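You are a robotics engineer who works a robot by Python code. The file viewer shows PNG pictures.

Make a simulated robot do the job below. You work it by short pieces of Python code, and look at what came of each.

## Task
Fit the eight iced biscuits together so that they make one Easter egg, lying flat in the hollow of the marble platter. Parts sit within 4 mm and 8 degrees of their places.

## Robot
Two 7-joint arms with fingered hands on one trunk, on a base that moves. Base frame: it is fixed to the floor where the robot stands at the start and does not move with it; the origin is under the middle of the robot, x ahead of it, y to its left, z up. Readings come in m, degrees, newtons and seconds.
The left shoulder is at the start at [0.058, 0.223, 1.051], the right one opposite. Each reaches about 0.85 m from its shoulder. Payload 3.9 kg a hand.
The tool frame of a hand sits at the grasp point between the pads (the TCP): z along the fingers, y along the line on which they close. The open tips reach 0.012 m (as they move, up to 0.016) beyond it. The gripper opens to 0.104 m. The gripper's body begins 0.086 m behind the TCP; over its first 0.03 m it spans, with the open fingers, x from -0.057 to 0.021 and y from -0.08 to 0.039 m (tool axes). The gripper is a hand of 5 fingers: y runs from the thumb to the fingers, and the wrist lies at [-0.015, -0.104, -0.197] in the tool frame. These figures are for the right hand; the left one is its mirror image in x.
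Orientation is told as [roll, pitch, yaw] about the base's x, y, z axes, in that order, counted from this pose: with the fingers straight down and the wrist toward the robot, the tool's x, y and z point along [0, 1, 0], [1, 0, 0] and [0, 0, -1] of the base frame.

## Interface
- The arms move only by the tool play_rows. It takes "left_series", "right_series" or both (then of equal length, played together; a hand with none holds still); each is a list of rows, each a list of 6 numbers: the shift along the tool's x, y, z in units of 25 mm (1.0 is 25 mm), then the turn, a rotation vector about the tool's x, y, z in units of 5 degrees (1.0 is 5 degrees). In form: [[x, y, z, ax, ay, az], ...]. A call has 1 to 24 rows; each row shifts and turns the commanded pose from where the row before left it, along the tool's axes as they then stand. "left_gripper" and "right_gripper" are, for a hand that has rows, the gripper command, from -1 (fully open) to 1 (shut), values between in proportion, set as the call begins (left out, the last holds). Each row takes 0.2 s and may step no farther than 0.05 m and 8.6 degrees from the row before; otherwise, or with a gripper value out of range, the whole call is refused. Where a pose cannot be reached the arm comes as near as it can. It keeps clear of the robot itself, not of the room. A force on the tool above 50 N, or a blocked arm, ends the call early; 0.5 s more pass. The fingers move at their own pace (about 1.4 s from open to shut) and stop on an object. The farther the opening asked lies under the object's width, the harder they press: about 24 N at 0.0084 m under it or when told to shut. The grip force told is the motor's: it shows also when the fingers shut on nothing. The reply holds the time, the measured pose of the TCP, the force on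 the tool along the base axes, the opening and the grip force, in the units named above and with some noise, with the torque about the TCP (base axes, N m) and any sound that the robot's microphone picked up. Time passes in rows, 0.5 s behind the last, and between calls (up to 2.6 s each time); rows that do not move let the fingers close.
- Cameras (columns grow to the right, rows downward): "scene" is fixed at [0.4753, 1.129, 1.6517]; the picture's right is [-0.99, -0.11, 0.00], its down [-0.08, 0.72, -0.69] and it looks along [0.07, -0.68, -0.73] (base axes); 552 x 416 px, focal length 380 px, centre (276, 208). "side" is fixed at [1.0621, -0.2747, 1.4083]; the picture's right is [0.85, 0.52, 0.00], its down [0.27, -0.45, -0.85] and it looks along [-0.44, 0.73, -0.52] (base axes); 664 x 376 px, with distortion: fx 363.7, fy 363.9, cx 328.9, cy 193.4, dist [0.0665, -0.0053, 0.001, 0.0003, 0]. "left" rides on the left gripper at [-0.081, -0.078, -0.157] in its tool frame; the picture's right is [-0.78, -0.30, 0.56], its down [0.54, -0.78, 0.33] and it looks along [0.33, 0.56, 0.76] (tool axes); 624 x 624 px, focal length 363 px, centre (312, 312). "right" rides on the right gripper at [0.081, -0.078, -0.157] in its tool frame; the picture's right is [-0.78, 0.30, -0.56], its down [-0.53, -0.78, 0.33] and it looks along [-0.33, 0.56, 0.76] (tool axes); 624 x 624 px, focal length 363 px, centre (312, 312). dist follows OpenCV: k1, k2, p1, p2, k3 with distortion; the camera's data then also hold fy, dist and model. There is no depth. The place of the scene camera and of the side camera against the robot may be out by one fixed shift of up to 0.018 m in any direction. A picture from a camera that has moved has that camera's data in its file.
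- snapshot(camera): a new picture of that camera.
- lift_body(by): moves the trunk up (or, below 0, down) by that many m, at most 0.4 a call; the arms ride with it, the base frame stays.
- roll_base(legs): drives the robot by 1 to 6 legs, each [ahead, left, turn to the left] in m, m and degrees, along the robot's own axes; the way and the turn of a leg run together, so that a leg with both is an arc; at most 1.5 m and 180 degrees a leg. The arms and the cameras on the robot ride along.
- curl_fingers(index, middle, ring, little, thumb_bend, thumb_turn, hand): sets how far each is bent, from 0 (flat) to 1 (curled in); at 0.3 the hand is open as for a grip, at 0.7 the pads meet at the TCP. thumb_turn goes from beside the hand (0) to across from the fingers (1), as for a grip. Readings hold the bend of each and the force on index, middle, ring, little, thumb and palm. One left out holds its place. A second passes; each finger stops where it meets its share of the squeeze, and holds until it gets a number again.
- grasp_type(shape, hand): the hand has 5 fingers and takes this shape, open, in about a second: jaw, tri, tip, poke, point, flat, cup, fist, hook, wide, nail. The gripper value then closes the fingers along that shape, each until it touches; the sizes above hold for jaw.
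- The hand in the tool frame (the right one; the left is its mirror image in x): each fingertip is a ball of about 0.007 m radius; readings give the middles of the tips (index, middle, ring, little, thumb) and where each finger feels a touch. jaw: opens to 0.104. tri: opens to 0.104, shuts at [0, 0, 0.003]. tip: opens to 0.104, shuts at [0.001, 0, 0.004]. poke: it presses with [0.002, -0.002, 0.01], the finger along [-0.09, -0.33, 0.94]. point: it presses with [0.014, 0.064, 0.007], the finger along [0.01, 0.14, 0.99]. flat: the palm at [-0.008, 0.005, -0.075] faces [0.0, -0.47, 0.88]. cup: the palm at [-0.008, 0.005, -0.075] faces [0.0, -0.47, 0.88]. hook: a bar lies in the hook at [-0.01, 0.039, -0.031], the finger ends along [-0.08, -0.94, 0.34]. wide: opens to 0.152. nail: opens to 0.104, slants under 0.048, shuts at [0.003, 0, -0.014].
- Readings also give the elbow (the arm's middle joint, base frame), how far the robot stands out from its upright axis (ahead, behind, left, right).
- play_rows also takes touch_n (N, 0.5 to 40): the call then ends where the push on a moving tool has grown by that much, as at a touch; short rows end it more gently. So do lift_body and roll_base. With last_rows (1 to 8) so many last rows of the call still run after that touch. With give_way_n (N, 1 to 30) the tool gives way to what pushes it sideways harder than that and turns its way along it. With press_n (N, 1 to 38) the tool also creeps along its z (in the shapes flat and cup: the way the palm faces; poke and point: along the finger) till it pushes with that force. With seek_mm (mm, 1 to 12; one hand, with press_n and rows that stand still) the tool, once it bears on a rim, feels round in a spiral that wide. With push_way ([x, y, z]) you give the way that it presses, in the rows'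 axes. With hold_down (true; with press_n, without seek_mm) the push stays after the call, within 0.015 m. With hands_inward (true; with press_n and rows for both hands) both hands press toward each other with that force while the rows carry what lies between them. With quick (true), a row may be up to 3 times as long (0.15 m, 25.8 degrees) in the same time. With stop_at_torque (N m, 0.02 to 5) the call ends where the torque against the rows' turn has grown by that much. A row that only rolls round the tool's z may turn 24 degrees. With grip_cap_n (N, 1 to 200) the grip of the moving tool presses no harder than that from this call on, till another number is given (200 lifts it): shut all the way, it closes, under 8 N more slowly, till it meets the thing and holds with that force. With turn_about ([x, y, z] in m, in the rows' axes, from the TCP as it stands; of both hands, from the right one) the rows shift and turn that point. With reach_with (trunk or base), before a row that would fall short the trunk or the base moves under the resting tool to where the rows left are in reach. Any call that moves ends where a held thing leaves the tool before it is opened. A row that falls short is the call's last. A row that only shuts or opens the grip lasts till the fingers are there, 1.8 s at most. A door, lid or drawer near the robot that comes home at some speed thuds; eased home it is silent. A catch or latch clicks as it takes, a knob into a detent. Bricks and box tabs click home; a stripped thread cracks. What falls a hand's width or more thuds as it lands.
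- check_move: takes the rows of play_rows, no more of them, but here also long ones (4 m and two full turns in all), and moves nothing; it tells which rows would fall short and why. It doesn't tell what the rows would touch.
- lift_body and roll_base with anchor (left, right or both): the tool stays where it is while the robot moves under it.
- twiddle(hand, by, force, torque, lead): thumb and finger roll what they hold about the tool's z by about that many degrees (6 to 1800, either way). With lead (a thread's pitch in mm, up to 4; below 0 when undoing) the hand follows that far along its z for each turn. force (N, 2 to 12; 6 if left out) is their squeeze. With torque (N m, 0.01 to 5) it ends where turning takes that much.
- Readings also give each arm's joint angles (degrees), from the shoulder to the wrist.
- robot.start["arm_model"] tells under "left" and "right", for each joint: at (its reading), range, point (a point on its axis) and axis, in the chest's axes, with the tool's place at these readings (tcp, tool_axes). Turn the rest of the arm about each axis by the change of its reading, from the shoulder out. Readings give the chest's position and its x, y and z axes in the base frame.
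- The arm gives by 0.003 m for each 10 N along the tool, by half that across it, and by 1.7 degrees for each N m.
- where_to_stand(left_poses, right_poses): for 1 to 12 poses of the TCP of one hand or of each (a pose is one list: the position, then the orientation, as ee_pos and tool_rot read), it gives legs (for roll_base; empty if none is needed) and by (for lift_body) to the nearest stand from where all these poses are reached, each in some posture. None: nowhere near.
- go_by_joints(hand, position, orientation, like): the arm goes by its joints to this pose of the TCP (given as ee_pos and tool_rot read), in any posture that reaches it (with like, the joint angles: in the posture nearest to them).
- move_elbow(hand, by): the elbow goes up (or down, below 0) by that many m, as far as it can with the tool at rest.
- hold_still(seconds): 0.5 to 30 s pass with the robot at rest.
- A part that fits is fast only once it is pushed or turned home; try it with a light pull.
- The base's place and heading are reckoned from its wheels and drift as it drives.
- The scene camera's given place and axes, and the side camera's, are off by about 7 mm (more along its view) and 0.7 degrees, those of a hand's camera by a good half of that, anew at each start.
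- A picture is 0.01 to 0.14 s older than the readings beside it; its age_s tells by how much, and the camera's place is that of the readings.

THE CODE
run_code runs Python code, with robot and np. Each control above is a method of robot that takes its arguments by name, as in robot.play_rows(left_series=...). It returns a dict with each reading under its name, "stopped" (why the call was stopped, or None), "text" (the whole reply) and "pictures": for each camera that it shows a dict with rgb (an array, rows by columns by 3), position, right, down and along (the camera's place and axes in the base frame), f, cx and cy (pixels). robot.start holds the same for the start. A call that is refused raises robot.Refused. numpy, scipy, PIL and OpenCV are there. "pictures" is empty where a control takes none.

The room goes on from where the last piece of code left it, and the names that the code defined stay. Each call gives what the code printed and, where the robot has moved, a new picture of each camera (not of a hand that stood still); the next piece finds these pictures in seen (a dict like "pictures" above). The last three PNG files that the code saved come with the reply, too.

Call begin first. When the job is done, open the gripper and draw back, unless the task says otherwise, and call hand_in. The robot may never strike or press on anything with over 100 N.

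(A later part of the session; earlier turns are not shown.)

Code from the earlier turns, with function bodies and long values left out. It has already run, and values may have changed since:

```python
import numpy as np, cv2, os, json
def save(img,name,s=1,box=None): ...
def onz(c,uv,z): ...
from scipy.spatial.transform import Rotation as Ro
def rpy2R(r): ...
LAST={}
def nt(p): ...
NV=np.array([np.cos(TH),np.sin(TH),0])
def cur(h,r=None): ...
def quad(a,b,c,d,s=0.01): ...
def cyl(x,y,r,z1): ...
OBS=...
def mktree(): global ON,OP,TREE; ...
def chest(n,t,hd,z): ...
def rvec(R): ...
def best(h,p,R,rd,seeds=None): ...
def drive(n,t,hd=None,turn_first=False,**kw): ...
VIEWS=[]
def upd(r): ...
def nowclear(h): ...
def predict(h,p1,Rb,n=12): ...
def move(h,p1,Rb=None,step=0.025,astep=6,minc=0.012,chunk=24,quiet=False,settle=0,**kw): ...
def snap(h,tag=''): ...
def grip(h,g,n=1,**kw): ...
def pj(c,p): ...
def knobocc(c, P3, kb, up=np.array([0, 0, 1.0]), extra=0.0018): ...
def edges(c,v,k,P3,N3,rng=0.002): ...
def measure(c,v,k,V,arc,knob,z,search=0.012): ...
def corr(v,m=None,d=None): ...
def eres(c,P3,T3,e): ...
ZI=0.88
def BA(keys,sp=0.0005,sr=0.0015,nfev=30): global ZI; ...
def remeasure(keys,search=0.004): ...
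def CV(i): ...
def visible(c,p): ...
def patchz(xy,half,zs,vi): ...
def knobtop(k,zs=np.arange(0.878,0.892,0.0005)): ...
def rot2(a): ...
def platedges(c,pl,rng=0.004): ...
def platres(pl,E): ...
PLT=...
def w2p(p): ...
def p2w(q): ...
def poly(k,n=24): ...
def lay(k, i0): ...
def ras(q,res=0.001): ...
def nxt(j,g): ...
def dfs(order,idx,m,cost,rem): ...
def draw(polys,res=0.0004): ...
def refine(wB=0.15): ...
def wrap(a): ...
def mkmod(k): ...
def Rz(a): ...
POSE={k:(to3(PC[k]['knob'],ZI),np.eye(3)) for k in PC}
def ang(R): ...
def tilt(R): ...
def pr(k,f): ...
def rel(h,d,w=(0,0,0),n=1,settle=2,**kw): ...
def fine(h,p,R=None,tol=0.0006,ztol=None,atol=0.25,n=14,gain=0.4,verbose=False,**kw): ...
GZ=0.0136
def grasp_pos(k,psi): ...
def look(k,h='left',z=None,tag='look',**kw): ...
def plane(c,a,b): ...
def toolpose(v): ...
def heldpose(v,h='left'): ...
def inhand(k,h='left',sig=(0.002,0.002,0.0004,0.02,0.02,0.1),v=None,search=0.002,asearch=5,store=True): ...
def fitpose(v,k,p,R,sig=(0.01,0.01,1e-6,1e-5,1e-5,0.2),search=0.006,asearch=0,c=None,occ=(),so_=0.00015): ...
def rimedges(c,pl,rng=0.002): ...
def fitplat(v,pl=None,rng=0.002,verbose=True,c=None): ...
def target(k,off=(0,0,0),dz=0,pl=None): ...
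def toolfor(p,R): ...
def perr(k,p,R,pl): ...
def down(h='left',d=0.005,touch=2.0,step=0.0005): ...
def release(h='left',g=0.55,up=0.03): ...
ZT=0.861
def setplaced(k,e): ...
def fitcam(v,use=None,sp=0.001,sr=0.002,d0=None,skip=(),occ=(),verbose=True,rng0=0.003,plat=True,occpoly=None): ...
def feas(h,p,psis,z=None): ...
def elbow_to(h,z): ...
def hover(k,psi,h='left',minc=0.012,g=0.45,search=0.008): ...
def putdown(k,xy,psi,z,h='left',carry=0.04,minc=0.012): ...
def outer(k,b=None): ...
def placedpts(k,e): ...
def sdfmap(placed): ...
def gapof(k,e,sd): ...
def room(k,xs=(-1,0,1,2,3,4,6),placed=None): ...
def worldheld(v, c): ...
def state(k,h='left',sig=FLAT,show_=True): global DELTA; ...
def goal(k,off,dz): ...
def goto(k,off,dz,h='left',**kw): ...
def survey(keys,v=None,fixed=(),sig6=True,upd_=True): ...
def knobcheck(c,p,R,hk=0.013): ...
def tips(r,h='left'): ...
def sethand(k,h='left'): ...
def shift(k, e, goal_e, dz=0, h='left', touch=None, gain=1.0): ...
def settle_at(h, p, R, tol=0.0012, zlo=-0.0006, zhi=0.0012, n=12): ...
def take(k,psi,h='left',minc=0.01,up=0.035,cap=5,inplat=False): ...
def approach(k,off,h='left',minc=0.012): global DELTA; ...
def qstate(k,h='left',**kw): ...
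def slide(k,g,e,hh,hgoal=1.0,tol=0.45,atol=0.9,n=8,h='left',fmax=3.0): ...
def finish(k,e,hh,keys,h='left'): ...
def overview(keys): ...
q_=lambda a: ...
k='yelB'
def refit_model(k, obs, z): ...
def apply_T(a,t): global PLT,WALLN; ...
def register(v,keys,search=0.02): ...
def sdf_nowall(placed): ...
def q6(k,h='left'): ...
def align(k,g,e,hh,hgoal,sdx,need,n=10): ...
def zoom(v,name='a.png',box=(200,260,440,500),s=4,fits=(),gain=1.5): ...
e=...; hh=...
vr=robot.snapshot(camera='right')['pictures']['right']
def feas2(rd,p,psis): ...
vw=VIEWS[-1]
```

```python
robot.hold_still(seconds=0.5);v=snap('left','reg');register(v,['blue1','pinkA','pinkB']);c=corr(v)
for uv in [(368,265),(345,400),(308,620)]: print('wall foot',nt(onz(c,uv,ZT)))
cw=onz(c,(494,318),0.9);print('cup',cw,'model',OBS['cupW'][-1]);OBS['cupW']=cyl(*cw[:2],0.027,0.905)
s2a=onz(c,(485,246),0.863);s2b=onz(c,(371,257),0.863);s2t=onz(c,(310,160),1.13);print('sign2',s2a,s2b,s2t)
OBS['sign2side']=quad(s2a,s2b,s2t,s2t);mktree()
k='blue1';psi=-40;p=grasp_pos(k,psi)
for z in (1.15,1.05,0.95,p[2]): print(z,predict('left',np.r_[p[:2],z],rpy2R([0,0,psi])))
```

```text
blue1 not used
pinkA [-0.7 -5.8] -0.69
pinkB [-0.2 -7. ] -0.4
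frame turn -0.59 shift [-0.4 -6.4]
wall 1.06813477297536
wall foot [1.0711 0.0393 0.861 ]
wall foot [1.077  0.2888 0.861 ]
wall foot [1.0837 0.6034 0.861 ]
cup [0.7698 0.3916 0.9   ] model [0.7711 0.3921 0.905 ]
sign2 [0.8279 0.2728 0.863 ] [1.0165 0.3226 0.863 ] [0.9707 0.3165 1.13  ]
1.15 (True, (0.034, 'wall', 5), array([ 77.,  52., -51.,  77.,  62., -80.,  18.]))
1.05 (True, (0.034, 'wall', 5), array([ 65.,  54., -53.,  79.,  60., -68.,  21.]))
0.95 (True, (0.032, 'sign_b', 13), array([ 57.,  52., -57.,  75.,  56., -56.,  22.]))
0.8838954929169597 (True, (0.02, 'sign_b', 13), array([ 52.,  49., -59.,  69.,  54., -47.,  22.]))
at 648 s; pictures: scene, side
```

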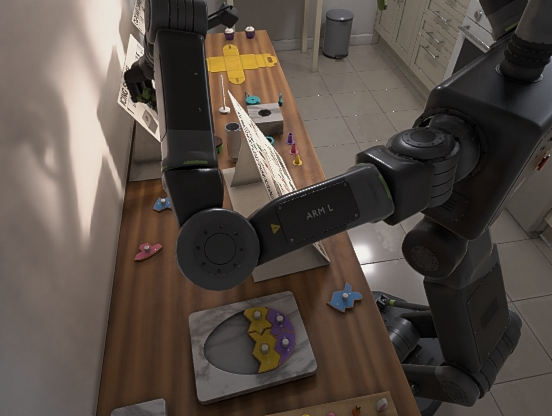

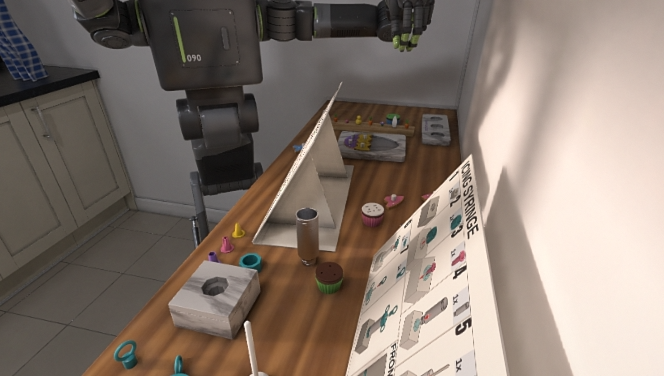

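```python
def staged(h,p1,R1_,ez=1.28,seg=0.06,minc=0.02,**kw):
    p0,Ra=cur(h);Rb=rpy2R(R1_) if np.ndim(R1_)==1 else R1_;rv=rvec(Ra.T@Rb)
    n=int(np.ceil(max(np.linalg.norm(p1-p0)/seg,np.degrees(np.linalg.norm(rv))/15)))
    for i in range(1,n+1):
        if LAST[h+'_elbow'][2]<ez-0.025: r=robot.move_elbow(hand=h,by=float(ez-LAST[h+'_elbow'][2]));upd(r)
        r=move(h,p0+(p1-p0)*i/n,Ra@Ro.from_rotvec(rv*i/n).as_matrix(),step=0.02,minc=minc,quiet=True,settle=2 if i==n else 0,**kw)
        if r['stopped']: raise Exception('stopped')
    print('pos',r[h+'_ee_pos'],r[h+'_tool_rot'],'q',r[h+'_joint angles'],'elb',r[h+'_elbow'],nowclear(h),'F',r[h+'_ft_force'])
staged('left',np.r_[p[:2]+[-0.03,0.03],1.1],[0,0,psi])
staged('left',np.r_[p[:2],0.96],[0,0,psi])
elbow_to('left',1.29)
v,f=look(k,search=0.01,asearch=5);zoom(v,fits=[(k,POSE[k])],gain=1,box=(240,260,480,500))
```

```text
pos [0.8512, 0.4402, 1.1023] [0.1, 0.1, -40.1] q [86.8, 64.4, -79.1, 89.2, 71.6, -64.7, 28.0] elb [0.6364, 0.7841, 1.2603] (0.058, 'wall', 5) F [-0.5, 0.5, -0.3]
pos [0.8817, 0.4126, 0.9583] [-0.3, -0.2, -40.1] q [89.6, 55.0, -109.8, 75.3, 74.9, -36.7, 32.9] elb [0.6517, 0.7308, 1.2578] (0.036, 'wall', 5) F [-0.9, -0.5, 0.5]
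elbow [0.6504, 0.7164, 1.2859] [99.6, 52.0, -126.4, 75.2, 81.8, -30.3, 35.0] (0.036, 'wall', 5)
blue1 p(mm) [882.22 412.92 870.3 ] ang -1.18 tilt [-0. -0.] n 154 (0.81) med 0.14 sd [0.07 0.06 0.   0.   0.   0.15]
at 663 s; pictures: scene, left, side, a.png
```

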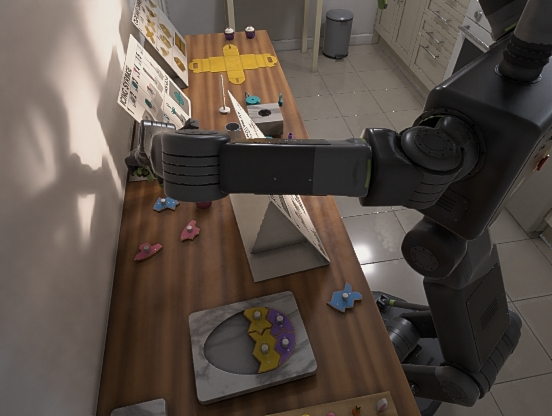

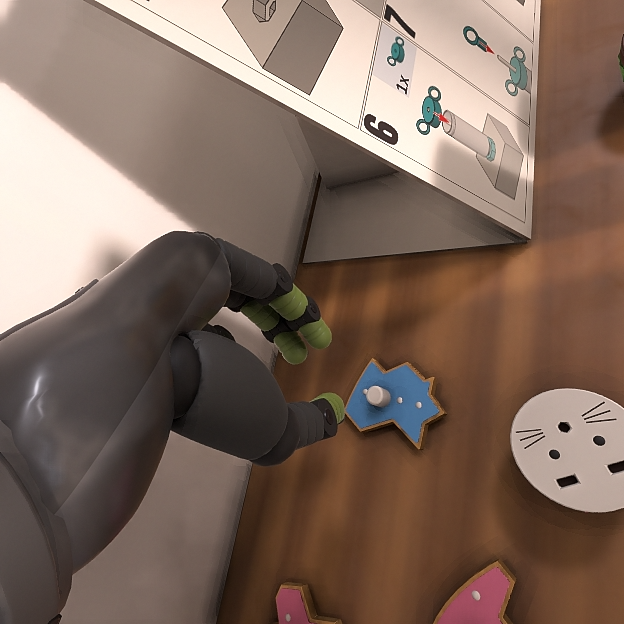

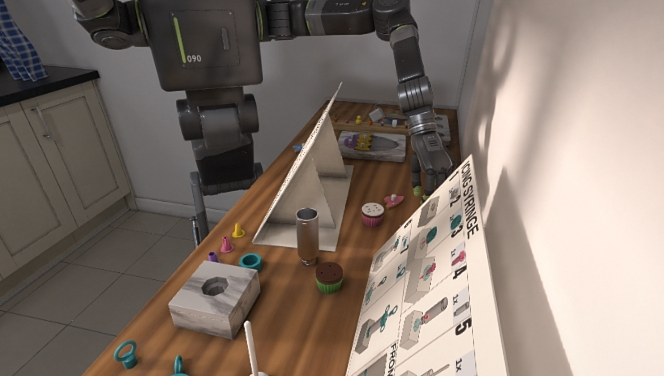

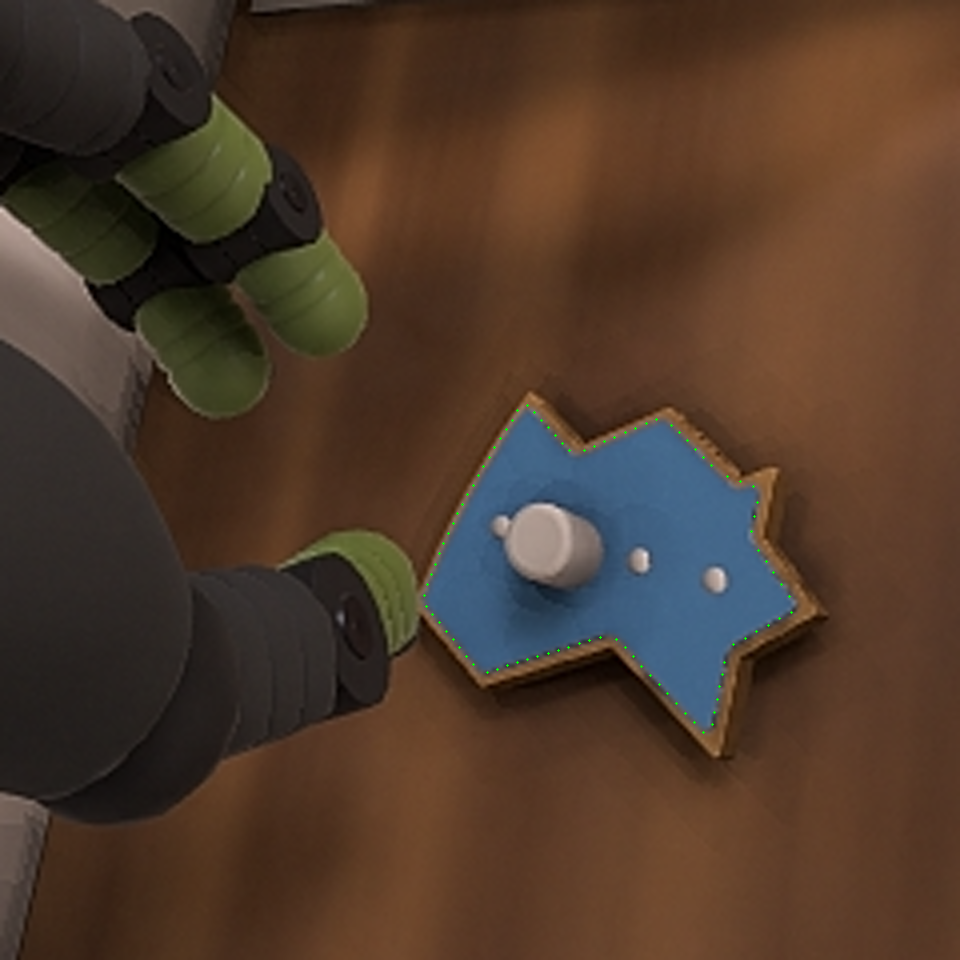

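```python
v,f=hover(k,psi,minc=0.02)
print(nowclear('left'),LAST['left_elbow'])
v,f=take(k,psi,up=0.06,minc=0.018)
print(nowclear('left'),LAST['left_elbow'])
staged('left',np.array([0.83,0.58,0.95]),[0,0,psi],ez=1.27,seg=0.07)
staged('left',np.array([0.745,0.76,0.95]),[0,0,-20],ez=1.25,seg=0.07)
print(predict('left',np.array([0.745,0.76,0.89]),rpy2R([0,0,25])))
```

```text
left pos [0.8804, 0.4149, 0.9396] rot [-0.2, -0.1, -40.1] F [0.1, 0.0, -0.2] w 0.0291 q [97.0, 52.0, -125.1, 74.8, 79.6, -29.3, 36.3] elb [0.6533, 0.7161, 1.2714] clr (0.036, 'wall', 5) chest [0.1553, 0.5284, 1.2585]
blue1 p(mm) [881.05 413.25 870.3 ] ang -1.28 tilt [ 0. -0.] n 135 (0.71) med 0.21 sd [0.07 0.08 0.   0.   0.   0.18]
(0.036, 'wall', 5) [0.6573, 0.7066, 1.2618]
at knob (array([0.3, 0.7, 0. ]), 2)
grip 0.0047 ([[-9.1, 6.2, 3.7], [9.2, 8.6, 3.1], [-0.2, -12.9, 2.6]], [1.4, 2.1, 3.3]) [0.4, -0.3, 0.0]
blue1 p(mm) [879.47 415.33 870.15] ang 1.95 tilt [ 0. -0.] n 90 (0.48) med 0.17 sd [0.28 0.11 0.47 0.   0.   0.23]
in tool [ 1.45 -0.13 13.78]
([[-8.0, 8.0, 3.6], [9.2, 8.6, 3.1], [0.4, -12.3, 3.5]], [1.5, 2.8, 3.1])
blue1 p(mm) [879.91 415.67 929.45] ang -0.84 tilt [ 0.06 -0.07] n 84 (0.44) med 0.26 sd [0.13 0.13 0.   0.   0.   0.28]
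  in tool mm [ 1.95  0.25 13.78] change mm [ 0.5   0.39 -0.  ] deg [ 0.01 -0.01  2.74]
(0.037, 'wall', 5) [0.6509, 0.7209, 1.2715]
pos [0.8294, 0.5824, 0.9489] [0.3, 0.1, -39.6] q [100.0, 84.2, -120.7, 98.7, 70.5, -34.7, 27.1] elb [0.5803, 0.8812, 1.2587] (0.04, 'wall', 5) F [0.7, -0.4, -0.6]
pos [0.7455, 0.7606, 0.9518] [-0.1, 0.0, -20.0] q [97.6, 118.6, -114.4, 116.2, 59.8, -42.0, 31.1] elb [0.4181, 0.9823, 1.2289] (0.071, 'wall', 5) F [-0.4, -0.1, 0.0]
(True, (0.07, 'wall', 5), array([ 113.,  107., -141.,  117.,   30.,  -69.,   99.]))
at 683 s; pictures: scene, left, side
```

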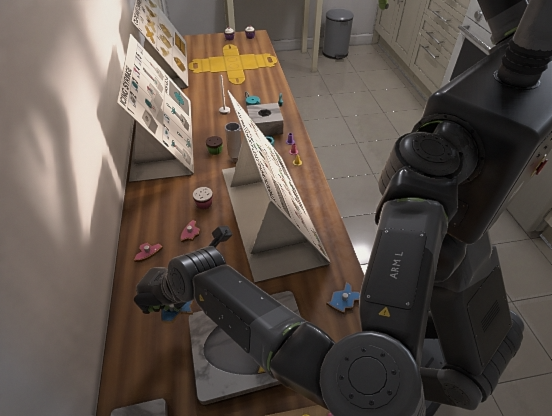

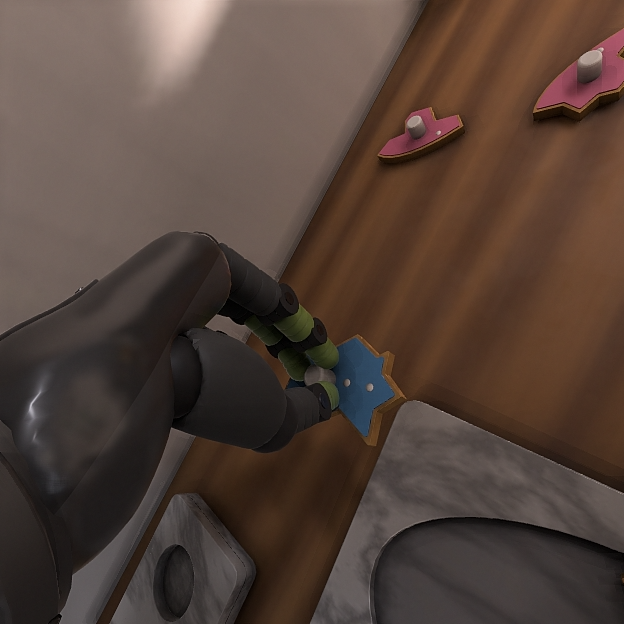

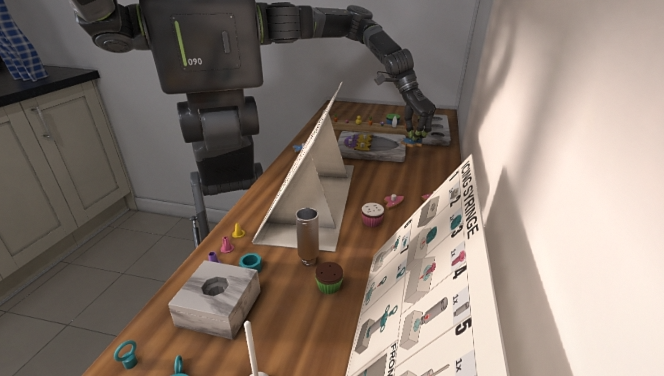

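```python
print('staging in platter frame',w2p([0.79,0.70]),w2p([0.715,0.635]))
staged('left',np.array([0.79,0.70,0.94]),[0,0,25],ez=1.22,seg=0.07)
putdown(k,[0.79,0.70],25,ZI)
v,f=look(k)
move('left',cur('left')[0]+[0,0,0.03],quiet=True)
k='pinkB';psi=25;p=grasp_pos(k,psi);print(nt(p))
for z in (0.96,p[2]): print(z,predict('left',np.r_[p[:2],z],rpy2R([0,0,psi])))
staged('left',np.r_[p[:2]-0.02*NV[:2],0.96],[0,0,psi],ez=1.24,seg=0.07)
v,f=look(k,search=0.008,asearch=5)
```

```text
staging in platter frame [ 0.1593 -0.1542] [ 0.0667 -0.19  ]
pos [0.7894, 0.701, 0.939] [0.1, 0.0, 25.3] q [101.6, 91.6, -125.4, 113.1, 40.6, -72.8, 103.3] elb [0.5488, 0.9118, 1.2515] (0.06, 'wall', 4) F [-0.4, 0.1, 0.7]
left pos [0.7922, 0.6971, 0.9221] rot [0.2, -0.1, 24.7] F [0.0, -0.5, 0.4] w 0.0061 q [99.5, 89.6, -126.8, 111.6, 39.4, -70.3, 105.8] elb [0.5573, 0.9032, 1.2538] clr (0.059, 'wall', 4) chest [0.1532, 0.5293, 1.2615]
down: stopped in row 16 (left hand): the force [0.7887, 0.6974, 0.8839] [0.6, 0.7, 1.2]
blue1 p(mm) [788.88 698.99 870.28] ang 67.97 tilt [0.29 0.58] n 91 (0.48) med 0.13 sd [0.11 0.07 0.   0.   0.   0.22]
  in tool mm [ 1.6  -0.46 13.79] change mm [-0.34 -0.72  0.01] deg [-0.03 -0.02 -3.43]
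height at touch -0.01
open 0.0233 [0.1, 0.0, 0.0, 0.1, 0.0, 0.0] [0.1, 0.3, 0.6]
left pos [0.7889, 0.6983, 0.9144] rot [-0.4, 0.2, 25.2] F [-0.3, 0.3, 1.2] w 0.0233 q [96.5, 89.8, -124.8, 111.6, 39.0, -69.4, 107.2] elb [0.5582, 0.9039, 1.2516] clr (0.06, 'wall', 4) chest [0.154, 0.5293, 1.2589]
blue1 p(mm) [788.   698.77 870.3 ] ang 67.84 tilt [ 0. -0.] n 124 (0.66) med 0.16 sd [0.07 0.07 0.   0.   0.   0.16]
[1.0011 0.307  0.8839]
0.96 (True, (0.012, 'wall', 4), array([  97.,   65., -118.,   90.,   54.,  -73.,  103.]))
0.8838954929169597 (True, (0.012, 'wall', 4), array([  89.,   61., -122.,   84.,   51.,  -64.,  110.]))
pos [0.8555, 0.5709, 0.9594] [0.1, -0.1, 25.4] q [95.0, 67.0, -114.8, 95.4, 51.7, -76.4, 105.8] elb [0.6313, 0.7974, 1.2651] (0.034, 'wall', 4) F [0.4, 0.1, -0.3]
pinkB p(mm) [874.92 578.41 870.3 ] ang -1.05 tilt [-0. -0.] n 171 (1.00) med 0.10 sd [0.07 0.06 0.   0.   0.   0.15]
at 703 s; pictures: scene, left, side
```

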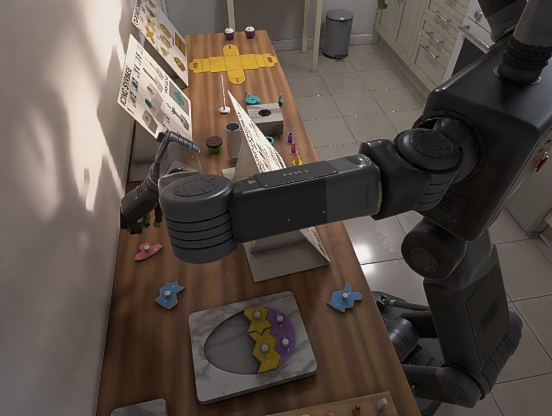

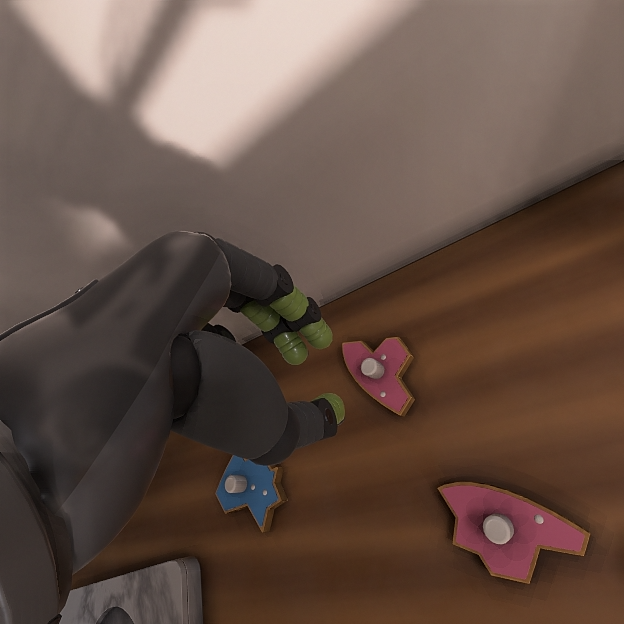

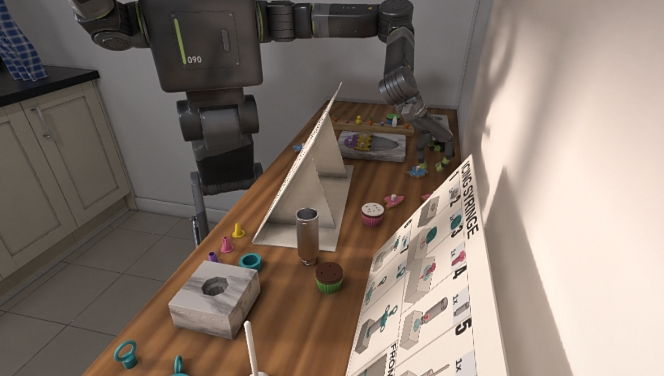

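```python
for uv in [(330,302),(470,232),(620,160)]: print('wall foot',nt(onz(corr(v),uv,ZT)))
p=grasp_pos(k,psi);print(nt(p))
grip('left',0.5)
r=move('left',p+[0,0,0.055],[0,0,psi],step=0.005,touch_n=3,minc=0.008,settle=2);print(r['left_finger forces'])
assert not r['stopped']
r=move('left',p+[0,0,0.03],[0,0,psi],step=0.005,touch_n=3,minc=0.008,settle=2)
assert not r['stopped']
v,f=look(k)
v,f=take(k,psi,up=0.045,minc=0.008)
a=zoom(v,None,fits=[(k,(f['p'],f['R']))],s=3)
staged('left',np.array([0.81,0.58,0.94]),[0,0,10],ez=1.24,seg=0.07,minc=0.008)
staged('left',np.array([0.715,0.635,0.935]),[0,0,-45],ez=1.24,seg=0.07)
putdown(k,[0.715,0.635],-45,ZI)
v,f=look(k);save(np.hstack([a,zoom(v,None,fits=[(k,POSE[k])],s=3)]),'a.png')
```

```text
wall foot [1.0809 0.3382 0.861 ]
wall foot [1.0805 0.2112 0.861 ]
wall foot [1.0782 0.115  0.861 ]
[1.0004 0.309  0.8839]
left pos [0.8723, 0.5774, 0.9382] rot [0.1, -0.2, 25.1] F [0.3, -0.7, -0.8] w 0.0246 q [92.0, 65.5, -114.9, 90.1, 51.3, -72.0, 104.9] elb [0.6339, 0.7912, 1.2575] clr (0.016, 'wall', 4) chest [0.1542, 0.5281, 1.2588]
[0.0, 0.0, 0.1, 0.1, 0.0, 0.0]
left pos [0.8737, 0.5752, 0.9142] rot [-0.4, 0.3, 24.8] F [-0.7, -0.8, 0.2] w 0.0246 q [90.2, 64.1, -117.3, 87.8, 50.8, -67.8, 106.8] elb [0.6337, 0.7788, 1.2505] clr (0.014, 'wall', 4) chest [0.1542, 0.528, 1.2592]
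pinkB p(mm) [874.41 578.34 870.3 ] ang -1.06 tilt [-0. -0.] n 153 (0.89) med 0.12 sd [0.06 0.06 0.   0.   0.   0.13]
at knob (array([-0.1, -0.2,  0.5]), 1)
grip 0.003 ([[-9.2, 7.5, 4.2], [9.2, 9.0, 3.5], [-0.7, -11.9, 2.8]], [3.0, 2.3, 5.2]) [0.4, 0.6, 0.2]
pinkB p(mm) [873.75 577.65 870.32] ang -3.13 tilt [-0. -0.] n 83 (0.49) med 0.11 sd [0.13 0.27 0.44 0.   0.   0.23]
in tool [ 0.46  0.88 16.09]
([[-8.9, 7.0, 4.8], [7.9, 8.6, 4.4], [-0.7, -11.9, 2.8]], [4.1, 2.8, 5.2])
pinkB p(mm) [873.63 577.27 913.71] ang -1.44 tilt [0.02 0.16] n 85 (0.50) med 0.11 sd [0.1  0.09 0.   0.   0.   0.25]
  in tool mm [ 0.43  0.59 16.09] change mm [-0.03 -0.28 -0.  ] deg [-0.    0.   -1.64]
pos [0.8105, 0.5802, 0.9409] [-0.3, 0.0, 10.0] q [93.1, 75.2, -116.4, 107.4, 43.3, -68.6, 99.9] elb [0.6096, 0.8351, 1.2585] (0.066, 'sign', 0) F [0.9, -0.2, -0.2]
pos [0.7166, 0.634, 0.9335] [-0.2, 0.1, -44.7] q [86.2, 102.9, -111.6, 120.4, 59.6, -33.1, 28.0] elb [0.498, 0.952, 1.2518] (0.031, 'sign', 8) F [-0.2, 0.6, -0.4]
left pos [0.7133, 0.6348, 0.927] rot [0.0, 0.4, -45.3] F [0.6, -0.3, 0.2] w 0.0038 q [86.0, 102.0, -114.1, 119.6, 57.0, -31.3, 29.5] elb [0.5012, 0.9486, 1.2569] clr (0.033, 'sign', 8) chest [0.1539, 0.5291, 1.2616]
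down: stopped in row 15 (left hand): the force [0.7154, 0.6348, 0.8848] [-0.5, 0.4, 0.1]
pinkB p(mm) [715.82 634.52 869.96] ang -70.31 tilt [-0.07  0.07] n 84 (0.49) med 0.16 sd [0.09 0.1  0.   0.   0.   0.25]
  in tool mm [ 0.67  1.25 16.09] change mm [0.24 0.65 0.  ] deg [ 0.    0.01 -1.59]
height at touch -0.33
open 0.0213 [0.0, 0.1, 0.0, 0.1, 0.1, 0.0] [-1.0, 0.2, 0.0]
left pos [0.7148, 0.6351, 0.9156] rot [0.0, -0.4, -45.2] F [0.9, 0.2, -0.3] w 0.0213 q [83.8, 101.0, -114.9, 118.5, 53.0, -28.0, 33.1] elb [0.5061, 0.9411, 1.261] clr (0.039, 'sign', 8) chest [0.1536, 0.5294, 1.2616]
pinkB p(mm) [716.15 634.9  870.3 ] ang -70.31 tilt [-0. -0.] n 151 (0.88) med 0.14 sd [0.07 0.05 0.   0.   0.   0.14]
at 733 s; pictures: scene, left, side, a.png
```

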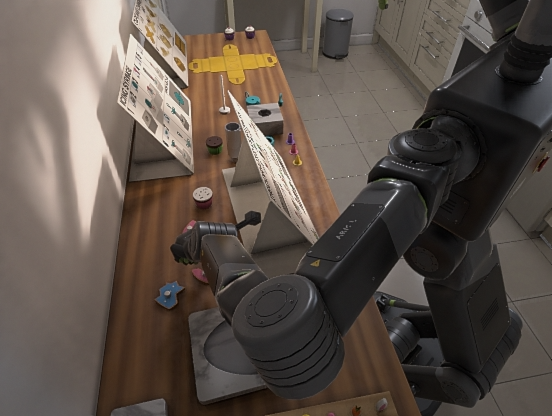

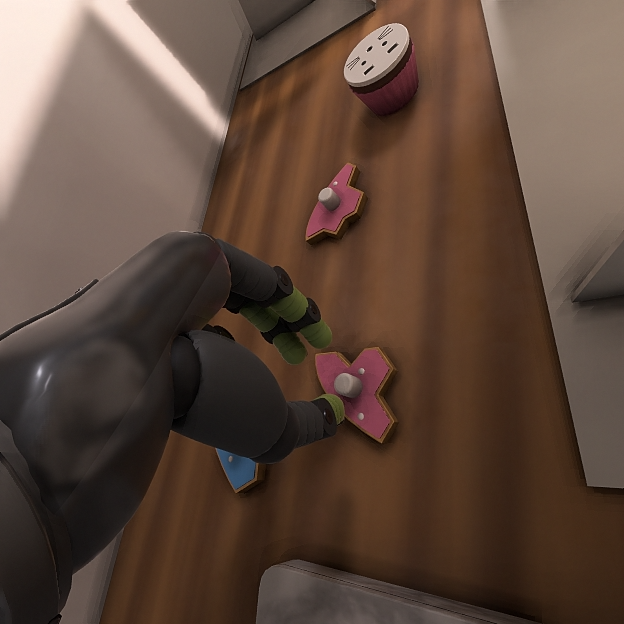

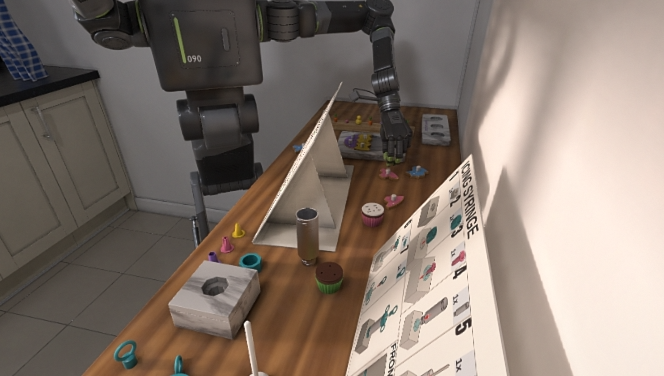

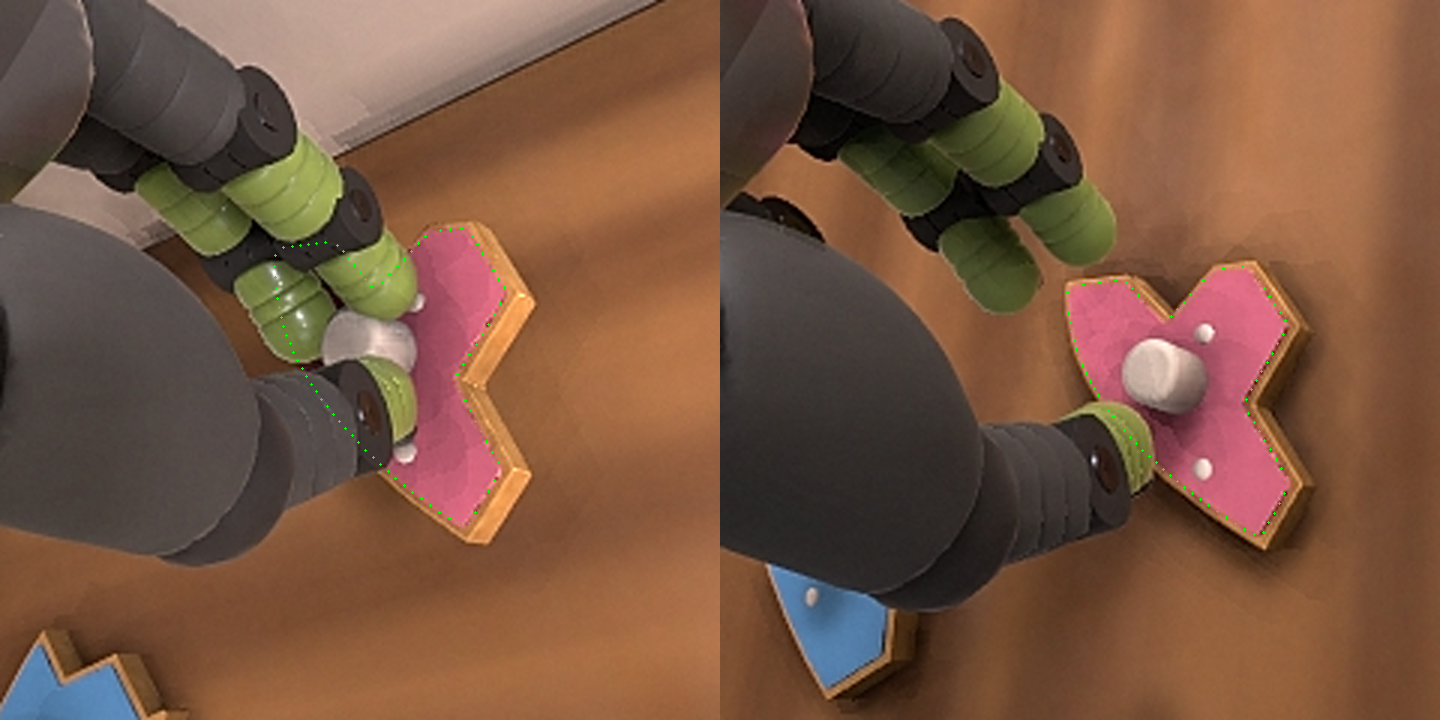

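```python
move('left',cur('left')[0]+[0,0,0.03],quiet=True)
k='pinkA';psi=-28;p=grasp_pos(k,psi)
staged('left',np.r_[p[:2],0.95],[0,0,psi],ez=1.26,seg=0.07)
v,f=hover(k,psi,minc=0.02)
v,f=take(k,psi,up=0.055,minc=0.018)
staged('left',np.array([0.77,0.66,0.945]),[0,0,-35],ez=1.25,seg=0.07)
staged('left',np.array([0.775,0.805,0.94]),[0,0,-42],ez=1.22,seg=0.07)
print(w2p([0.775,0.805]))
putdown(k,[0.775,0.805],-42,ZI)
v,f=look(k)
```

```text
pos [0.7832, 0.5046, 0.9493] [-0.3, -0.1, -27.9] q [85.2, 75.0, -106.2, 108.8, 45.8, -50.1, 67.0] elb [0.6103, 0.8368, 1.2496] (0.031, 'sign', 8) F [-0.2, -1.2, -0.2]
left pos [0.7836, 0.5033, 0.9396] rot [0.2, 0.2, -28.5] F [0.6, 0.6, -0.5] w 0.0244 q [84.0, 74.5, -106.5, 107.9, 44.9, -49.0, 67.1] elb [0.611, 0.8365, 1.2499] clr (0.036, 'sign', 8) chest [0.1528, 0.5294, 1.2646]
pinkA p(mm) [786.24 504.8  870.3 ] ang -1.15 tilt [-0. -0.] n 133 (0.82) med 0.12 sd [0.05 0.09 0.   0.   0.   0.17]
at knob (array([0.2, 1.1, 0. ]), 3)
grip 0.0041 ([[-10.6, 7.1, 4.7], [9.4, 7.6, 2.8], [-0.4, -12.2, 3.2]], [3.2, 2.0, 5.0]) [-0.2, 0.6, 0.8]
pinkA p(mm) [784.52 506.53 870.58] ang -1.08 tilt [-0. -0.] n 87 (0.54) med 0.14 sd [0.29 0.12 0.44 0.   0.   0.22]
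in tool [ 0.68  0.74 14.79]
([[-8.7, 7.3, 3.8], [9.2, 8.5, 2.7], [-0.4, -12.2, 3.2]], [3.9, 2.1, 4.9])
pinkA p(mm) [785.81 506.28 926.47] ang -0.88 tilt [0.04 0.2 ] n 87 (0.54) med 0.18 sd [0.1  0.09 0.   0.   0.   0.25]
  in tool mm [ 0.56  0.63 14.79] change mm [-0.12 -0.1  -0.  ] deg [ 0.    0.   -0.15]
pos [0.7714, 0.6617, 0.945] [0.0, -0.1, -34.9] q [83.2, 100.9, -106.1, 111.9, 62.5, -34.4, 31.3] elb [0.5063, 0.9426, 1.2572] (0.072, 'wall', 5) F [0.1, 0.3, -0.5]
pos [0.7766, 0.8075, 0.9386] [0.1, 0.0, -41.9] q [89.0, 113.9, -110.9, 95.8, 108.1, -34.3, -32.1] elb [0.4416, 0.9747, 1.2543] (0.026, 'wall', 5) F [0.0, 0.5, -0.8]
[ 0.1806 -0.0503]
left pos [0.7756, 0.8048, 0.9261] rot [0.1, 0.0, -41.9] F [0.1, 0.2, -0.4] w 0.0028 q [89.1, 113.1, -113.5, 95.4, 108.7, -31.7, -32.8] elb [0.4431, 0.9729, 1.2489] clr (0.028, 'wall', 5) chest [0.1535, 0.5305, 1.2559]
down: stopped in row 13 (left hand): the force [0.7738, 0.8037, 0.883] [0.7, -0.3, 0.7]
pinkA p(mm) [773.64 803.83 870.42] ang -15.47 tilt [0.27 0.22] n 89 (0.55) med 0.14 sd [0.08 0.09 0.   0.   0.   0.22]
  in tool mm [ 1.05  0.72 14.79] change mm [0.49 0.08 0.  ] deg [-0.   -0.    0.43]
height at touch 0.12
open 0.0221 [0.0, 0.0, 0.0, 0.0, 0.1, 0.0] [0.6, -0.9, 0.2]
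left pos [0.7729, 0.8046, 0.9135] rot [0.1, 0.0, -42.1] F [1.0, -0.5, -0.6] w 0.0221 q [89.0, 112.4, -115.9, 94.9, 110.1, -29.4, -34.3] elb [0.4438, 0.9718, 1.251] clr (0.03, 'wall', 5) chest [0.1532, 0.5305, 1.2559]
pinkA p(mm) [774.15 804.19 870.3 ] ang -14.66 tilt [ 0. -0.] n 132 (0.81) med 0.11 sd [0.06 0.08 0.   0.   0.   0.17]
at 773 s; pictures: scene, left, side
```

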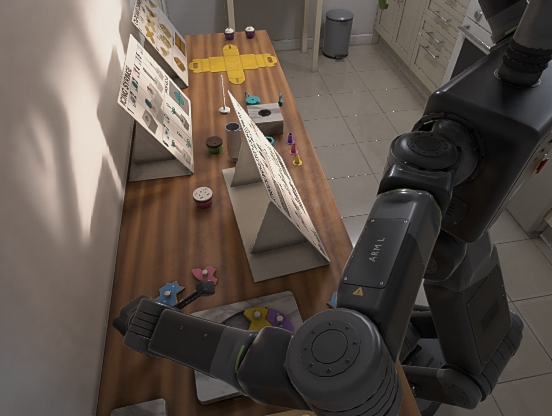

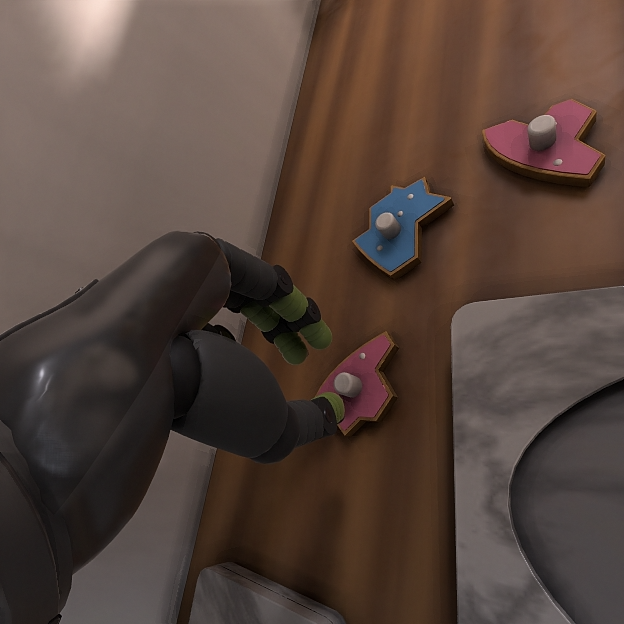

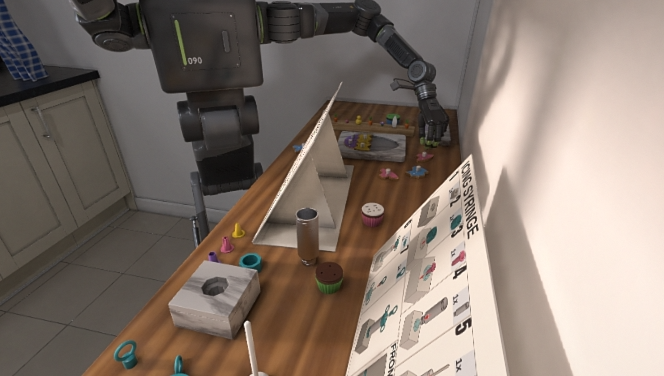

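```python
move('left',cur('left')[0]+[0,0,0.03],quiet=True)
staged('left',np.array([0.78,0.66,1.05]),[0,0,-40],ez=1.25,seg=0.07)
staged('left',np.array([0.7535,0.54,1.25]),[0,0,-40.6],ez=1.26,seg=0.07)
r=drive(0.11,0.47);r=drive(0.11,0.47,-15)
print(nowclear('left'))
move('left',[0.56,0.80,1.06],[0,5,-25],chunk=4,settle=2)
robot.hold_still(seconds=0.5);v=snap('left','reg');register(v,['purA','purB','yelA','yelB','pinkB','blue1'])
c,d=fitcam(v,rng0=0.004)
```

```text
pos [0.7797, 0.6589, 1.0526] [-0.1, 0.0, -39.9] q [81.4, 103.7, -84.3, 111.9, 83.6, -50.2, 12.2] elb [0.4946, 0.9497, 1.2686] (0.064, 'wall', 5) F [-0.4, 0.0, -0.1]
pos [0.7551, 0.5402, 1.2516] [-0.1, 0.0, -40.4] q [95.9, 78.0, -59.8, 107.5, 83.7, -91.5, 28.3] elb [0.6009, 0.8519, 1.2778] (0.123, 'wall', 5) F [0.5, 0.4, -0.4]
stopped: None
left pos [0.5456, 0.5103, 1.2521] rot [0.5, 0.0, -40.7] F [-0.7, -0.6, 1.0] w 0.0221 gf 0.1 q [96.1, 77.7, -59.8, 107.7, 83.4, -92.0, 28.3] elb [0.3945, 0.8246, 1.2806]
right pos [0.2149, 0.3106, 1.3939] rot [-0.2, 0.1, -41.2] F [-0.8, -0.2, 0.4] w 0.1037 gf 0.0 q [129.6, 8.4, -64.7, 96.4, -84.1, 115.2, -90.1] elb [-0.0043, 0.1228, 1.4766]
{'time_s': 785.0, 'robot x, y, heading': [-0.035, 0.4833, -41.3], 'chest position': [-0.0552, 0.5031, 1.2588], 'stands out': [0.473, 0.316, 0.609, 0.316], 'trunk travel left (down, up)': [-0.374, 0.017]} [[0.7515, -0.6598, -0.0012], [0.6598, 0.7515, -0.0007], [0.0014, -0.0003, 1.0]]
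base nt [0.1021 0.4737 0.    ]
stopped: None
left pos [0.4789, 0.7703, 1.2512] rot [0.3, 0.1, -13.5] F [0.3, 0.1, -0.6] w 0.0221 gf 0.0 q [96.1, 77.7, -59.8, 107.6, 83.4, -92.0, 28.4] elb [0.2015, 0.9781, 1.2786]
right pos [0.275, 0.4439, 1.3923] rot [-0.1, 0.2, -14.2] F [-0.4, -0.4, -0.2] w 0.1037 gf 0.2 q [129.7, 8.4, -64.7, 96.4, -84.0, 115.3, -90.1] elb [0.1628, 0.1726, 1.4739]
{'time_s': 787.3, 'robot x, y, heading': [-0.0227, 0.4824, -14.2], 'chest position': [-0.0511, 0.4893, 1.2599], 'stands out': [0.474, 0.315, 0.611, 0.314], 'trunk travel left (down, up)': [-0.374, 0.017]} [[0.9699, -0.2434, -0.0024], [0.2434, 0.9699, -0.0019], [0.0028, 0.0012, 1.0]]
base nt [0.1136 0.4694 0.    ]
(0.174, 'sign_b', 6)
left pos [0.5598, 0.8002, 1.061] rot [-0.3, 5.0, -25.1] F [-0.4, 0.2, -0.3] w 0.0221 q [73.6, 75.5, -68.3, 90.8, 84.1, -63.7, 3.8] elb [0.2135, 0.975, 1.2378] clr (0.121, 'sign_b', 8) chest [-0.051, 0.4897, 1.2599]
purA [-7.3  6.4] 0.73
purB [-6.5  6.4] 1.05
yelA [-6.5  7.2] 0.92
yelB [-7.5  6.9] 0.8
pinkB [-5.1  9. ] 0.66
blue1 not used
frame turn 0.78 shift [-6.7  7.1]
wall 1.067219992000269
cam d mm [ 0.08  0.2  -0.42] deg [-0.03  0.   -0.04] [120, 40, ('purA', 167), ('purB', 167), ('yelA', 179), ('yelB', 217)] med px 0.14
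at 792 s; pictures: scene, right, left, side
```

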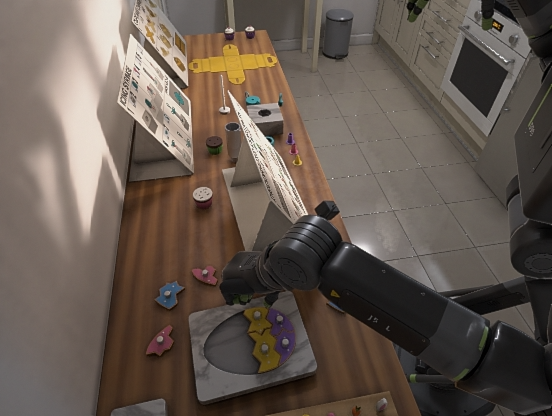

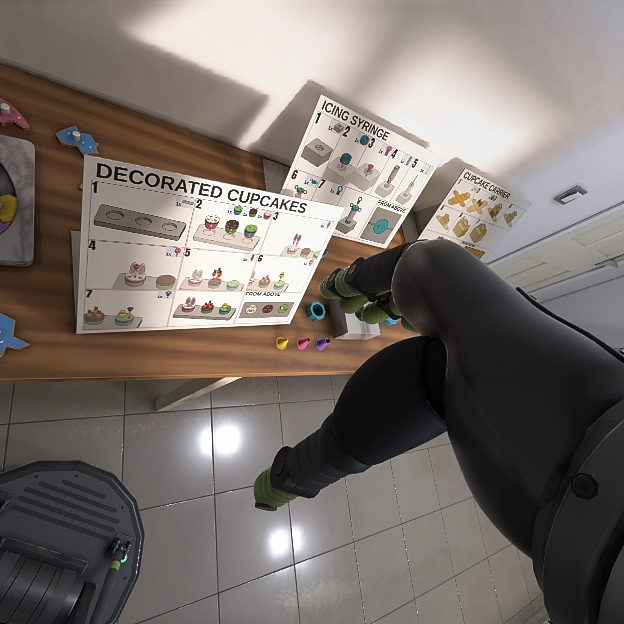

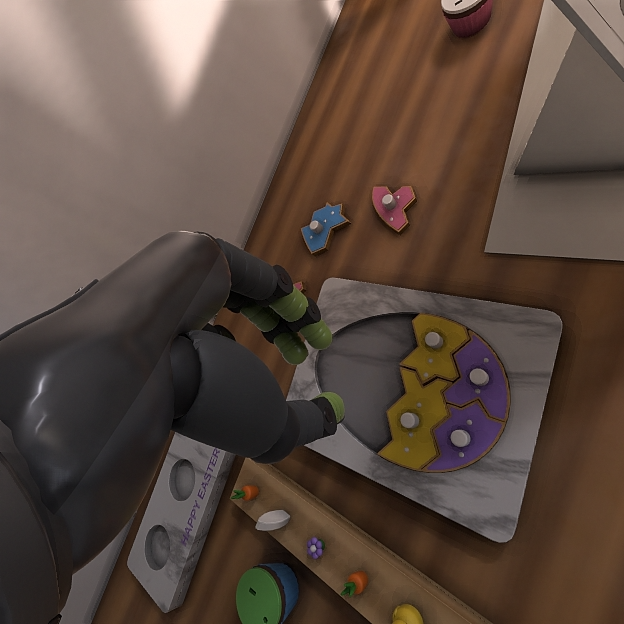

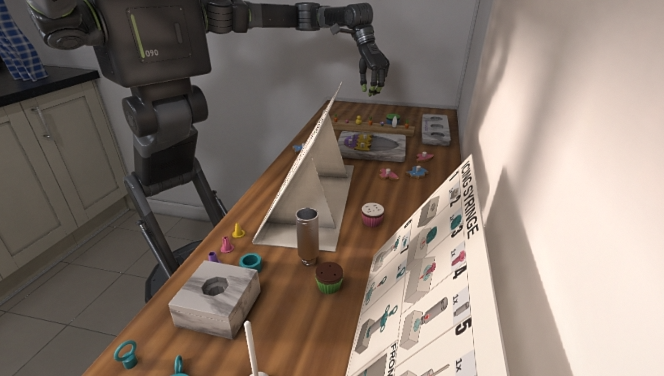

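```python
k='blue2';psi=45;p=grasp_pos(k,psi);print(p)
print(predict('left',np.array([0.42,0.76,1.0]),rpy2R([0,0,10])))
move('left',[0.42,0.76,1.0],[0,0,10],chunk=4)
print(predict('left',p+[0,0,0.07],rpy2R([0,0,psi])))
move('left',p+[0,0,0.07],[0,0,psi],chunk=4,minc=0.025,settle=2)
v,f=look(k,search=0.008,asearch=5)
v,f=hover(k,psi,minc=0.025)
v,f=take(k,psi,up=0.065,minc=0.02);zoom(v,fits=[(k,(f['p'],f['R']))])
sd=room('blue2',xs=(-1.5,-1,0,2,3))
```

```text
[0.3826 0.6715 0.8839]
(True, (0.105, 'sign_b', 8), array([ 63.,  88., -77., 134.,  43., -71.,  80.]))
left pos [0.4208, 0.7581, 0.999] rot [0.2, -0.2, 10.0] F [0.3, -0.1, 0.9] w 0.0221 q [61.0, 87.1, -74.8, 133.3, 42.2, -71.5, 80.0] elb [0.1514, 1.0037, 1.2501] clr (0.117, 'sign_b', 4) chest [-0.0525, 0.4905, 1.2594]
(True, (0.077, 'sign_b', 4), array([  57.,   56.,  -77.,  132.,   37., -115.,  126.]))
left pos [0.3798, 0.6721, 0.9546] rot [-0.2, -0.2, 44.9] F [-0.5, 0.7, -0.2] w 0.0221 q [60.4, 56.9, -81.3, 132.7, 38.7, -113.7, 128.1] elb [0.2692, 0.9084, 1.1674] clr (0.08, 'sign_b', 4) chest [-0.053, 0.4896, 1.2596]
blue2 p(mm) [383.16 673.13 870.3 ] ang -0.39 tilt [-0. -0.] n 197 (0.89) med 0.17 sd [0.05 0.07 0.   0.   0.   0.11]
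left pos [0.3828, 0.6736, 0.9398] rot [0.5, 0.2, 45.0] F [0.0, 0.0, 0.8] w 0.0266 q [58.8, 56.8, -82.2, 130.8, 37.0, -111.6, 127.7] elb [0.2686, 0.9088, 1.16] clr (0.077, 'sign_b', 4) chest [-0.0527, 0.4894, 1.2595]
blue2 p(mm) [383.56 673.62 870.3 ] ang -0.54 tilt [-0. -0.] n 181 (0.82) med 0.26 sd [0.06 0.08 0.   0.   0.   0.12]
at knob (array([0.1, 0.2, 0.5]), 1)
grip 0.0016 ([[-9.3, 9.1, 5.0], [8.3, 7.8, 4.4], [-0.1, -11.4, 2.9]], [3.3, 3.4, 5.2]) [-0.8, -0.1, 1.5]
blue2 p(mm) [383.82 672.34 870.35] ang -0.07 tilt [-0. -0.] n 146 (0.66) med 0.27 sd [0.06 0.25 0.39 0.   0.   0.13]
in tool [-0.53  1.08 14.41]
([[-9.9, 8.5, 3.6], [8.7, 8.0, 4.4], [-0.1, -11.4, 2.9]], [3.4, 1.7, 4.3])
blue2 p(mm) [384.11 672.55 934.98] ang -0.09 tilt [-0.05 -0.01] n 144 (0.65) med 0.34 sd [0.07 0.11 0.   0.   0.   0.15]
  in tool mm [-0.1   0.75 14.41] change mm [ 0.44 -0.33 -0.  ] deg [ 0.   -0.    0.03]
x -1.5 best gap -0.13 at y -1.2 ang -1.0
x -1 best gap 0.35 at y -1.0 ang -1.0
x 0 best gap 0.76 at y -0.2 ang -1.0
x 2 best gap 1.61 at y 1.4 ang 0.0
x 3 best gap 2.02 at y 2.2 ang 1.5
at 809 s; pictures: scene, left, side, a.png
```

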